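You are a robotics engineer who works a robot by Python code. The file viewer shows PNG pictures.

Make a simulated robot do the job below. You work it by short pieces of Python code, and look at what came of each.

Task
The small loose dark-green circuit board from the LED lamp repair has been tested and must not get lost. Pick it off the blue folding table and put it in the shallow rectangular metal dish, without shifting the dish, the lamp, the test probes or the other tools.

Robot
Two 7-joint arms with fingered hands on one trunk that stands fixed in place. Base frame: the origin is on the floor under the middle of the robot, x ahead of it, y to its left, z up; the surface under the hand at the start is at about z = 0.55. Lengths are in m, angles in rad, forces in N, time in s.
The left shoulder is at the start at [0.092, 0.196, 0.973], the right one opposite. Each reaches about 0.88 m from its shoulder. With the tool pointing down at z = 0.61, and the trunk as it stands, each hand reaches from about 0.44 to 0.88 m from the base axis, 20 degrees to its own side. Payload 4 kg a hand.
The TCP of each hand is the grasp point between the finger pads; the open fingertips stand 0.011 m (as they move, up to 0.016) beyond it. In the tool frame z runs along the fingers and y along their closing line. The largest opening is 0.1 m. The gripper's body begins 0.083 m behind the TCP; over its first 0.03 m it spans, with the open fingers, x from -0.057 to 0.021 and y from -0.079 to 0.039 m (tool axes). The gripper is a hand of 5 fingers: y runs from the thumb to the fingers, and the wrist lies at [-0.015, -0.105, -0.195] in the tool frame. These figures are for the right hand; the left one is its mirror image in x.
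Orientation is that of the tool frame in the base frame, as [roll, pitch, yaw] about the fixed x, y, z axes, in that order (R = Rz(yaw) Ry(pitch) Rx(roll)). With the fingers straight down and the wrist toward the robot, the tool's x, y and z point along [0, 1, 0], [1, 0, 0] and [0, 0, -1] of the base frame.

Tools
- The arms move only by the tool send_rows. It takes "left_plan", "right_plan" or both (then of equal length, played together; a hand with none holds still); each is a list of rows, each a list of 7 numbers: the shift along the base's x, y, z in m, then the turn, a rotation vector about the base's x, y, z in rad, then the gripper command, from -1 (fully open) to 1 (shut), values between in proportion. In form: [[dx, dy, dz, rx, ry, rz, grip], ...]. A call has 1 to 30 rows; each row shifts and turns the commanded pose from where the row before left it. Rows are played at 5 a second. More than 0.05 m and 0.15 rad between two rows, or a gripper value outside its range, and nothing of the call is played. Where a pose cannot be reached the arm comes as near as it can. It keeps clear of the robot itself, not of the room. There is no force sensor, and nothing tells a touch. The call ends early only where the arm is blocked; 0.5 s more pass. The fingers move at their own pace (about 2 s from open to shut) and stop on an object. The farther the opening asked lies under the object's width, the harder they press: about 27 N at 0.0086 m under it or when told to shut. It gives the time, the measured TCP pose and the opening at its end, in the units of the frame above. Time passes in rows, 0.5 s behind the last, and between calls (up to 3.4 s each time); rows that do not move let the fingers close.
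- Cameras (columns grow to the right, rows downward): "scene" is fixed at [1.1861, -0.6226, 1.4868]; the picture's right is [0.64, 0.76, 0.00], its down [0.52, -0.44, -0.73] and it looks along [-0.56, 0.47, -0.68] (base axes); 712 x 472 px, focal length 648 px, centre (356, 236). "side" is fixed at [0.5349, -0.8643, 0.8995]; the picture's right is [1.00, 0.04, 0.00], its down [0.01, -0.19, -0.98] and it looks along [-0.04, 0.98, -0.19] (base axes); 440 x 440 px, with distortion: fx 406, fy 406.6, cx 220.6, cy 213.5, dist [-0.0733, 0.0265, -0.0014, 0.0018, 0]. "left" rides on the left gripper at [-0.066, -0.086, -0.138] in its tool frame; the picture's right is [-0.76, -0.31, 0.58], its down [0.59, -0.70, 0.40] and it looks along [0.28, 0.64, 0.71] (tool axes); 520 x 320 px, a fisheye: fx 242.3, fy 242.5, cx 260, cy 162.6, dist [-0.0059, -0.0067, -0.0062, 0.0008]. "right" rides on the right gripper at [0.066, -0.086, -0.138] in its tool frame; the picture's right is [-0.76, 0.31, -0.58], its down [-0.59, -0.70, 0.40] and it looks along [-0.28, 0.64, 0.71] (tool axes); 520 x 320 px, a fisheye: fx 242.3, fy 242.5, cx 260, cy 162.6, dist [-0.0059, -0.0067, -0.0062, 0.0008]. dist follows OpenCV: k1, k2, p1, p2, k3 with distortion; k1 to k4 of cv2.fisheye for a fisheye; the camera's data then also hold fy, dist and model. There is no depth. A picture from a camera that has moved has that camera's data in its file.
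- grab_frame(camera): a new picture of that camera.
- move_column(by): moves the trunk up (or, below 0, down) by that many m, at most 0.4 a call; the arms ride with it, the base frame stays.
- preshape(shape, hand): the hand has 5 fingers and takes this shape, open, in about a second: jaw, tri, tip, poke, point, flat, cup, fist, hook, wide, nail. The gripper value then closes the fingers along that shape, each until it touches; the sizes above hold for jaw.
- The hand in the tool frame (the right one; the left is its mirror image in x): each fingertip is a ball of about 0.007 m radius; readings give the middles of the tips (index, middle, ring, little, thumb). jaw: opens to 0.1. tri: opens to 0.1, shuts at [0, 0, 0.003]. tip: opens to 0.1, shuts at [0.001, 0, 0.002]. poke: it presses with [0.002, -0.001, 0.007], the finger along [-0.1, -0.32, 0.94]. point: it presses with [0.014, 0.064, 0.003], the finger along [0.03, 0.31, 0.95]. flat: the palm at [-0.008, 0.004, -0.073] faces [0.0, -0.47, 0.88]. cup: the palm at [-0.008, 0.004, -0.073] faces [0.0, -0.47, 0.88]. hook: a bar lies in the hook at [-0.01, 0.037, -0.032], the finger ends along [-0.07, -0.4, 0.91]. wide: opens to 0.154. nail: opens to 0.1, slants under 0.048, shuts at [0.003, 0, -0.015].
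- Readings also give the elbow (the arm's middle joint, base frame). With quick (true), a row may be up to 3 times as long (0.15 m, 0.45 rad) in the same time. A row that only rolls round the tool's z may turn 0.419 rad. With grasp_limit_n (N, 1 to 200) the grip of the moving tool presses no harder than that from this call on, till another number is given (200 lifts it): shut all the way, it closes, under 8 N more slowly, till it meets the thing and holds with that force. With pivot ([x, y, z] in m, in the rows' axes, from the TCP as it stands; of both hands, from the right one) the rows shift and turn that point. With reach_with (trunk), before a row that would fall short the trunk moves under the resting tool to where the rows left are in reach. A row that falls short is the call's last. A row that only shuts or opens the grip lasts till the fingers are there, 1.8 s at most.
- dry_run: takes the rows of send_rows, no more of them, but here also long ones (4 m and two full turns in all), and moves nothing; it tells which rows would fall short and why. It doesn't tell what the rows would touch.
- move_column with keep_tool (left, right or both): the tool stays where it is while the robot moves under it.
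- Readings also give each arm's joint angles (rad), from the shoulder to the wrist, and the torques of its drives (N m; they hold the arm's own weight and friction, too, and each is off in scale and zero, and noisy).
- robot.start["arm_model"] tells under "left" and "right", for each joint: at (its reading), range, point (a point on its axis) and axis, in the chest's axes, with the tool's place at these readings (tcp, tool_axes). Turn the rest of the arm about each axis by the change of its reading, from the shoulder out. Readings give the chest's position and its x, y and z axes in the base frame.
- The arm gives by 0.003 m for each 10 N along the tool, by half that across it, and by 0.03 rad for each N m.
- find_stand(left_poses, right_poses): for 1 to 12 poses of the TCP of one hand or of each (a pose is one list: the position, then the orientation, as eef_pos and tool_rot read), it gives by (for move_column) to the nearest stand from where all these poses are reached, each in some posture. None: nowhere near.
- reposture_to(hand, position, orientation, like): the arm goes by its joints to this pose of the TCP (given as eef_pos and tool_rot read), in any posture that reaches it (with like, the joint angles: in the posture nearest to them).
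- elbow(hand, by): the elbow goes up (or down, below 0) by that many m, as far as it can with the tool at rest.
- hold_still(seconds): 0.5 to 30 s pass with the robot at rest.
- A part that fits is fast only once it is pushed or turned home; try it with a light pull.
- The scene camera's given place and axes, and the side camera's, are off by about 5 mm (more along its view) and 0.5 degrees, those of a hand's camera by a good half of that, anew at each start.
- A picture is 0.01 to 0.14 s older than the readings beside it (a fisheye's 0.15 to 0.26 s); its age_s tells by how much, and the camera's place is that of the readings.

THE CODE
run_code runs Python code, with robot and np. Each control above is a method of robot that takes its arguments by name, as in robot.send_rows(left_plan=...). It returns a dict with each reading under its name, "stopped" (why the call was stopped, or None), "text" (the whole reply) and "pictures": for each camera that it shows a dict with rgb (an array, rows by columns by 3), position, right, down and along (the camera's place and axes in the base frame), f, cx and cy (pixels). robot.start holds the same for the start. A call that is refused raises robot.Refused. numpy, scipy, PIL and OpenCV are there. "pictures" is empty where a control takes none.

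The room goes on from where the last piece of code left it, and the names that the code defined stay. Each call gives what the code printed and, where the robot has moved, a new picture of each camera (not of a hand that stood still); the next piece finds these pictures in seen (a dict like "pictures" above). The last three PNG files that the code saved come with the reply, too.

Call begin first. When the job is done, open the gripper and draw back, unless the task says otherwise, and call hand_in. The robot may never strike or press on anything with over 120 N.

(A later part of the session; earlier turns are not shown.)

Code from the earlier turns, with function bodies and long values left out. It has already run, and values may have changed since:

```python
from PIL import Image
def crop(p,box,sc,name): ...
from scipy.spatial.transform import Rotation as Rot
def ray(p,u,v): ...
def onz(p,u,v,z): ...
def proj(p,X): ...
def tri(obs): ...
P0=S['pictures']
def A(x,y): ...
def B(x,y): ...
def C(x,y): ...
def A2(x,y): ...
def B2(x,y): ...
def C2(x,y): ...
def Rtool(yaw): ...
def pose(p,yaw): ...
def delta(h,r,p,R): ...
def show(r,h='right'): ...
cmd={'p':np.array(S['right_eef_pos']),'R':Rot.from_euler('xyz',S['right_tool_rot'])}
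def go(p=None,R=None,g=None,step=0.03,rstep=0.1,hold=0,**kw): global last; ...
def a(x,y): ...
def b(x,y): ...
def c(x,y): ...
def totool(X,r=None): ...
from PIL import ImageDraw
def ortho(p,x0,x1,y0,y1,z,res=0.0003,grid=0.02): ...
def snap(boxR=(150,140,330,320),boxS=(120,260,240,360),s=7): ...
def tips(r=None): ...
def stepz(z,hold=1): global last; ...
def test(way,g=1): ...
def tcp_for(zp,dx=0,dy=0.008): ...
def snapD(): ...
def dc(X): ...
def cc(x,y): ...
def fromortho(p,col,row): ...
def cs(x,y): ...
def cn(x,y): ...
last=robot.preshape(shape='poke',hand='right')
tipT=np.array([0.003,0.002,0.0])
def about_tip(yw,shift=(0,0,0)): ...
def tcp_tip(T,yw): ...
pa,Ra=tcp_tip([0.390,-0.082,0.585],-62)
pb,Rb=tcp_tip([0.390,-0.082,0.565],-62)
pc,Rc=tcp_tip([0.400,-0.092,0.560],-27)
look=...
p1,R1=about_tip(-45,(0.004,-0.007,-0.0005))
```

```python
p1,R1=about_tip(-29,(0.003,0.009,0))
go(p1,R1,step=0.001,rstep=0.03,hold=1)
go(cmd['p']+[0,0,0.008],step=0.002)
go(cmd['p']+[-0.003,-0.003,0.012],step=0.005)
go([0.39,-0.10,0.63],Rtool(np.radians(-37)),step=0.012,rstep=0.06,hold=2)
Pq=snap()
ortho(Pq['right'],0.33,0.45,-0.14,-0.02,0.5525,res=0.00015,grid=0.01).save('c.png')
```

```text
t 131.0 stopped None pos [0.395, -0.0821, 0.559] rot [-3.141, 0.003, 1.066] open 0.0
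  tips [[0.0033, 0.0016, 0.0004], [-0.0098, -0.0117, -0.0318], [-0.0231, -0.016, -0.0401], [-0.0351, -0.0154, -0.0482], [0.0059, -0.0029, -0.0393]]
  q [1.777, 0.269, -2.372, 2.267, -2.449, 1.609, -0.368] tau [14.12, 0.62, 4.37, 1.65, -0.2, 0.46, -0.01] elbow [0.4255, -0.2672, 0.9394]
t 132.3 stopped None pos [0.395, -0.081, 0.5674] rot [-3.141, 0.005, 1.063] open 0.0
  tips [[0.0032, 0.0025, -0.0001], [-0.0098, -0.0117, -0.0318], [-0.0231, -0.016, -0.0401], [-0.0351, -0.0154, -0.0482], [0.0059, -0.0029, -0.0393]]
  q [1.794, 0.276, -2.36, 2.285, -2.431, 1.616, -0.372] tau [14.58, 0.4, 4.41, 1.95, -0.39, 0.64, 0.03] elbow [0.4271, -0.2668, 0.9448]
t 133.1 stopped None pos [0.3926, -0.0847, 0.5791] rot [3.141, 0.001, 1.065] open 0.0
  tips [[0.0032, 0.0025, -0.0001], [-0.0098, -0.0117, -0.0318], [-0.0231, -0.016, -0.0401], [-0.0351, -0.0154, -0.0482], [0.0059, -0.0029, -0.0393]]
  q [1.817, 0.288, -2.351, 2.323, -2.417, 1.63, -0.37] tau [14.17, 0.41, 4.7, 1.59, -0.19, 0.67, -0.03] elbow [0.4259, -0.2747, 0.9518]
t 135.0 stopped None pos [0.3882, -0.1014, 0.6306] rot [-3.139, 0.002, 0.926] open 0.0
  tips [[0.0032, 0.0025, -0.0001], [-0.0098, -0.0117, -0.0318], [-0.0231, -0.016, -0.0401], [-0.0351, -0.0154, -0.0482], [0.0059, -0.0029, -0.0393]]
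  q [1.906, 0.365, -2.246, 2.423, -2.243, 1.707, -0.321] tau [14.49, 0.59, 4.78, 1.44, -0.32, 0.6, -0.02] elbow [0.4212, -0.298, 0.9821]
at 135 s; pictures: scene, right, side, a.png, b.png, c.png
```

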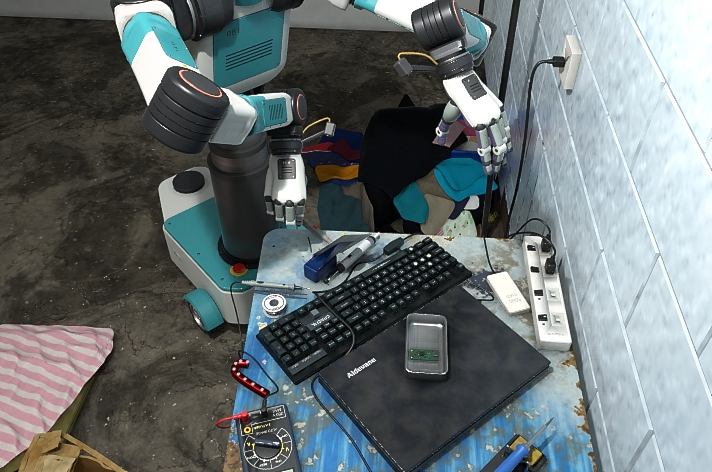

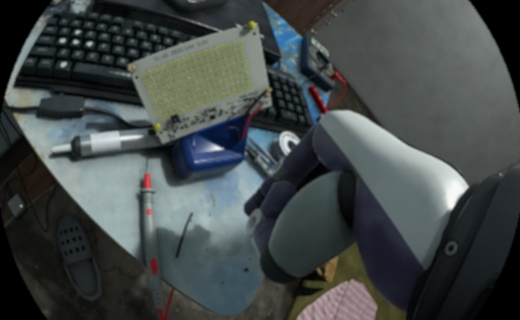

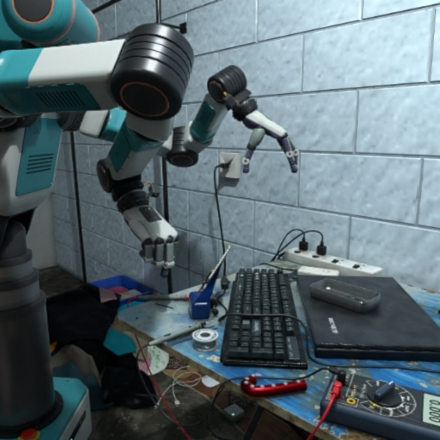

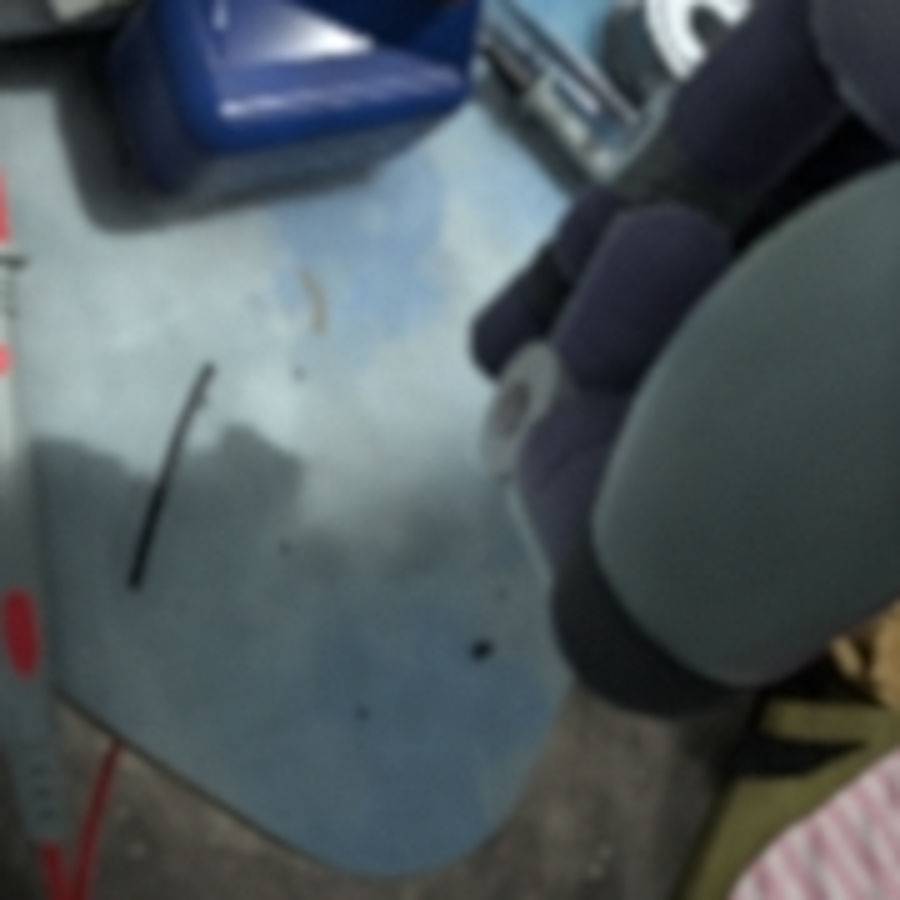

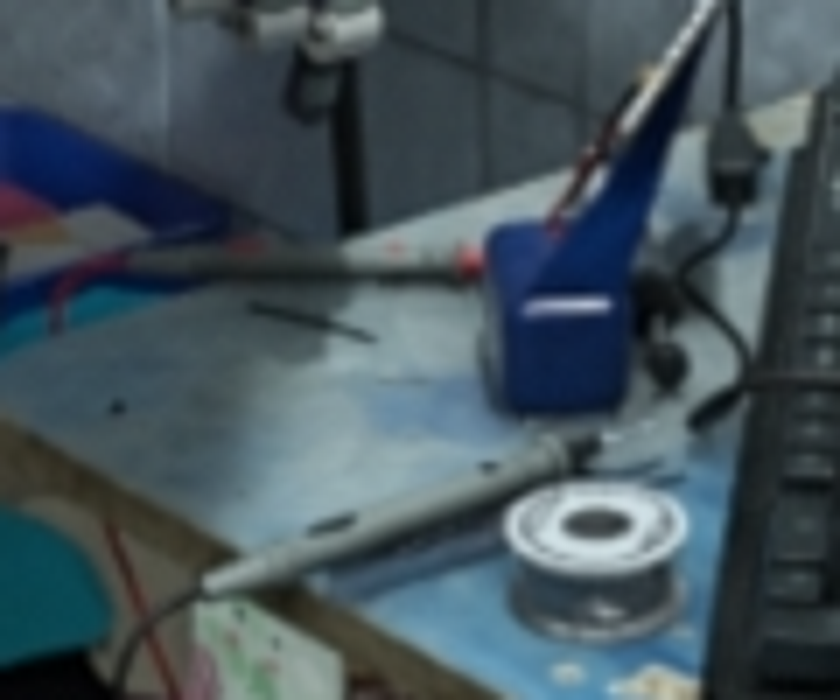

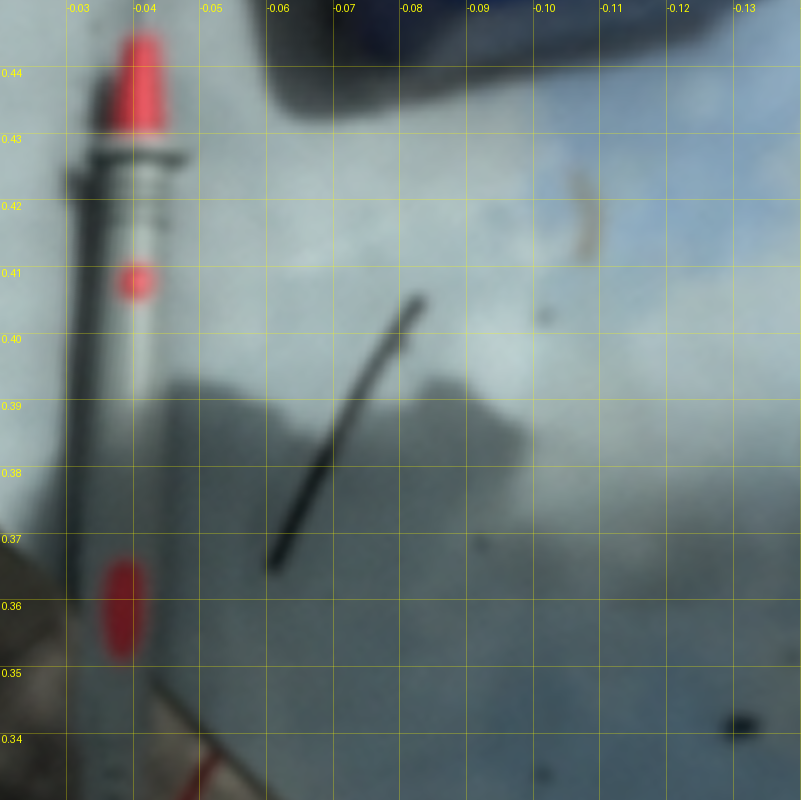

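```python
way=[([0.425,-0.115,0.68],-37),([0.46,-0.135,0.735],-37),([0.54,-0.20,0.79],-25),([0.571,-0.293,0.804],0)]
if test(way,g=-1):
    for q,yw in way:
        go(q,Rtool(np.radians(yw)),step=0.02,rstep=0.08)
        if last['stopped']: break
    last=robot.preshape(shape='jaw',hand='right')
    last=robot.hold_still(seconds=2); show(last)
    Pz={c:robot.grab_frame(camera=c)['pictures'][c] for c in ['right','side','scene','left']}
    def pair(c,box,s,name):
        ims=[Image.fromarray(P[c]['rgb']).crop(box) for P in (P0,Pz)]
        w,h=ims[0].size; o=Image.new('RGB',(2*w,h)); o.paste(ims[0],(0,0)); o.paste(ims[1],(w,0)); o.resize((int(2*w*s),int(h*s)),Image.BICUBIC).save(name)
    pair('scene',(210,200,600,472),2.2,'a.png')
    d=np.abs(P0['scene']['rgb'].astype(int)-Pz['scene']['rgb'].astype(int)).max(2)
    d2=np.abs(P0['side']['rgb'].astype(int)-Pz['side']['rgb'].astype(int)).max(2)
    o=Image.new('L',(712+440,472)); o.paste(Image.fromarray(np.clip(d*3,0,255).astype(np.uint8)),(0,0)); o.paste(Image.fromarray(np.clip(d2*3,0,255).astype(np.uint8)),(712,0)); o.save('b.png')
    pair('scene',(390,300,470,395),7,'c.png')
```

```text
every row is in reach
right fingertips at the last pose, as now bent (base frame): [[0.572, -0.29, 0.805], [0.558, -0.302, 0.837], [0.554, -0.316, 0.846], [0.554, -0.328, 0.853], [0.567, -0.287, 0.844]]
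t 136.0 stopped None pos [0.4246, -0.1156, 0.6807] rot [-3.137, 0.002, 0.926] open 0.0
  tips [[0.0032, 0.0025, -0.0001], [-0.0098, -0.0117, -0.0318], [-0.0231, -0.016, -0.0401], [-0.0351, -0.0154, -0.0482], [0.0059, -0.0029, -0.0393]]
  q [2.077, 0.476, -2.192, 2.426, -2.129, 1.635, -0.489] tau [14.64, 0.18, 5.52, 0.0, -0.31, 0.53, -0.02] elbow [0.4035, -0.3332, 1.0356]
t 137.2 stopped None pos [0.4594, -0.1363, 0.7373] rot [-3.137, 0.002, 0.926] open 0.0
  tips [[0.0032, 0.0025, -0.0001], [-0.0098, -0.0117, -0.0318], [-0.0231, -0.016, -0.0401], [-0.0351, -0.0154, -0.0482], [0.0059, -0.0029, -0.0393]]
  q [2.222, 0.607, -2.135, 2.396, -2.018, 1.592, -0.7] tau [13.91, -1.38, 5.71, -0.96, -0.52, 0.59, 0.05] elbow [0.3718, -0.3725, 1.0703]
t 138.9 stopped None pos [0.5376, -0.1974, 0.7918] rot [3.141, 0.004, 1.137] open 0.0
  tips [[0.0032, 0.0025, -0.0001], [-0.0098, -0.0117, -0.0318], [-0.0231, -0.016, -0.0401], [-0.0351, -0.0154, -0.0482], [0.0059, -0.0029, -0.0393]]
  q [2.374, 0.862, -2.182, 2.232, -2.044, 1.356, -1.292] tau [14.28, -2.36, 6.45, -1.91, -0.74, 0.3, 0.04] elbow [0.3092, -0.439, 1.0868]
t 140.6 stopped None pos [0.5713, -0.2934, 0.8044] rot [-3.14, 0.0, 1.573] open 0.0
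  tips [[0.0032, 0.0025, -0.0001], [-0.0098, -0.0117, -0.0318], [-0.0231, -0.016, -0.0401], [-0.0351, -0.0154, -0.0482], [0.0059, -0.0029, -0.0393]]
  q [2.416, 1.22, -2.169, 2.073, -1.937, 1.023, -2.178] tau [12.11, -5.96, 8.06, -1.46, -0.56, -0.32, 0.04] elbow [0.2211, -0.5096, 1.0324]
t 143.5 stopped None pos [0.5711, -0.2932, 0.8042] rot [-3.141, 0.0, 1.571] open 0.0997
  tips [[0.0061, 0.0549, -0.0007], [-0.0105, 0.0572, 0.0039], [-0.0288, 0.057, -0.0003], [-0.043, 0.0532, -0.0202], [-0.0001, -0.0575, 0.0036]]
  q [2.416, 1.218, -2.169, 2.075, -1.941, 1.025, -2.173] tau [12.02, -5.68, 8.0, -1.63, -0.5, -0.44, 0.0] elbow [0.2211, -0.5096, 1.0324]
at 143 s; pictures: scene, right, side, a.png, b.png, c.png
```

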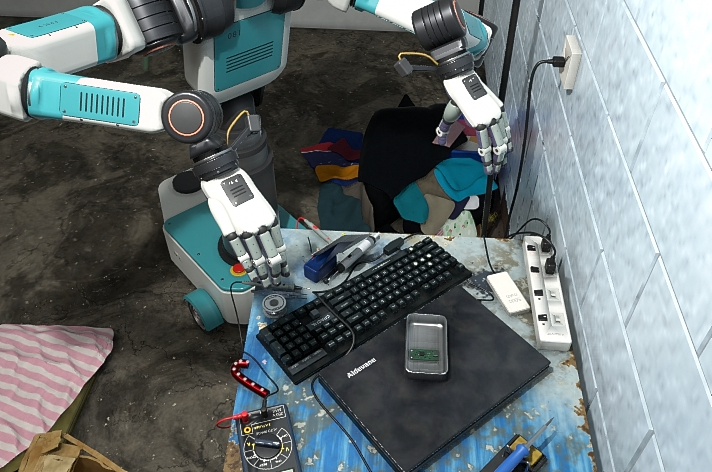

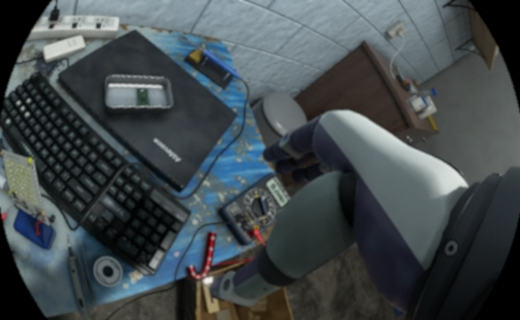

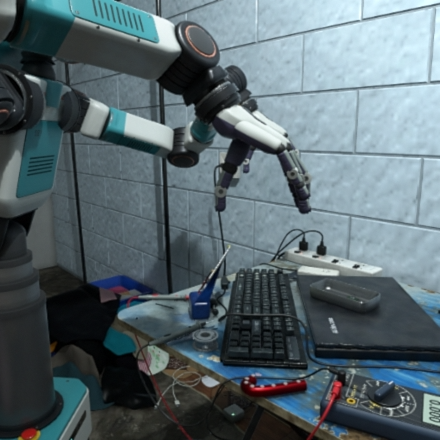

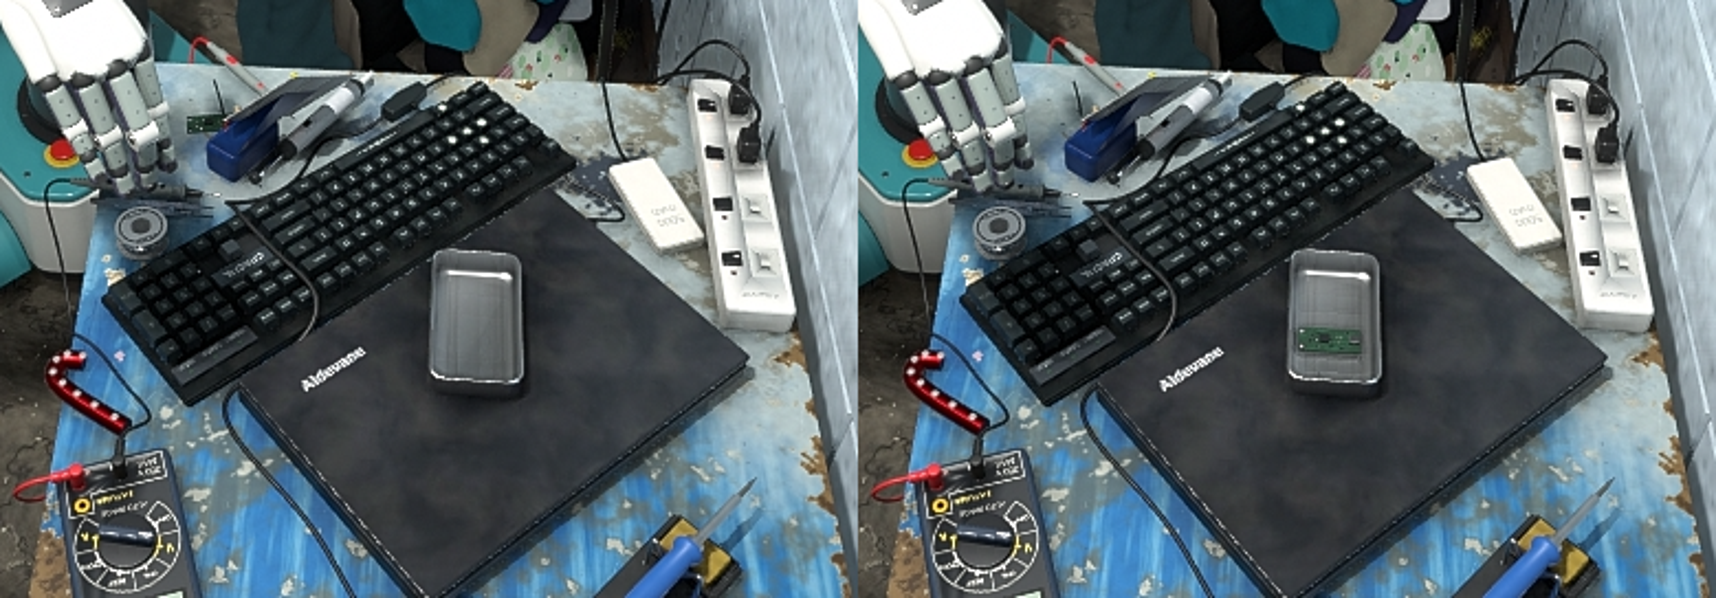

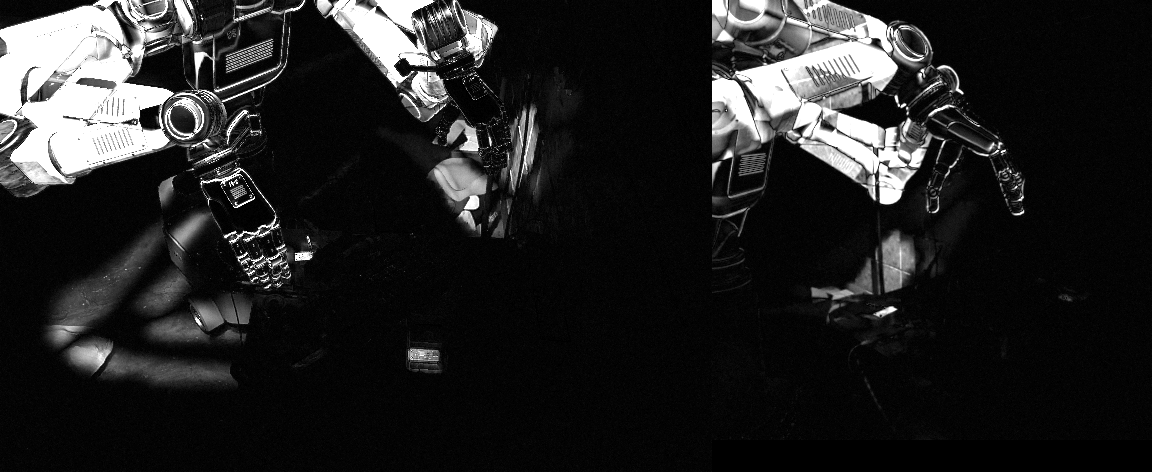

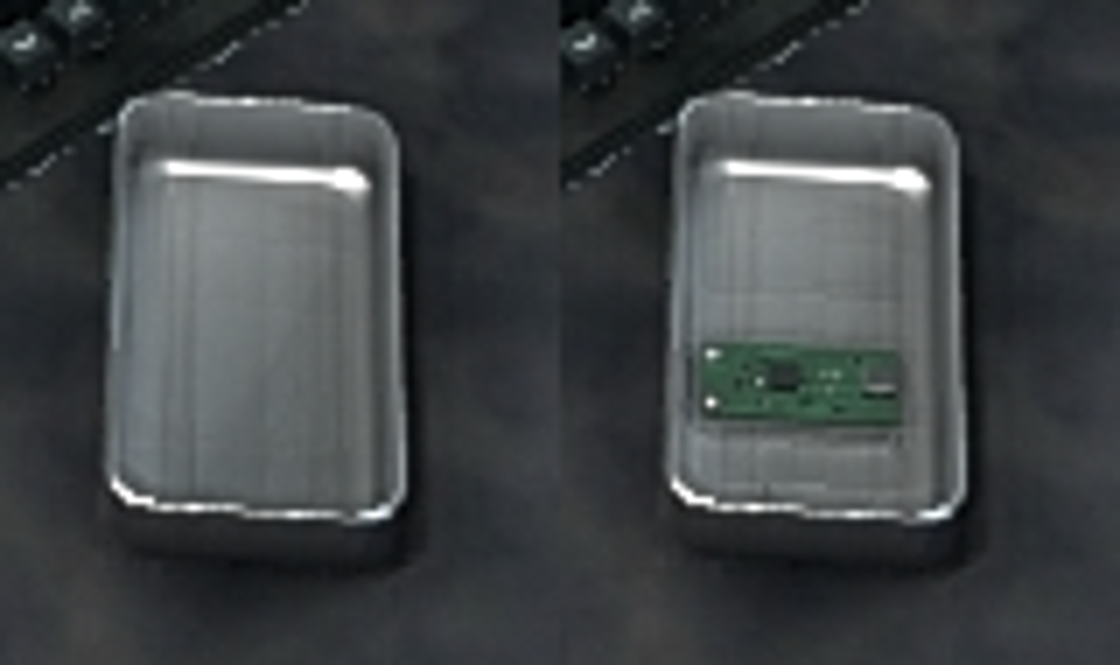

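Request:
hand_in()

```text
Handed in.
```

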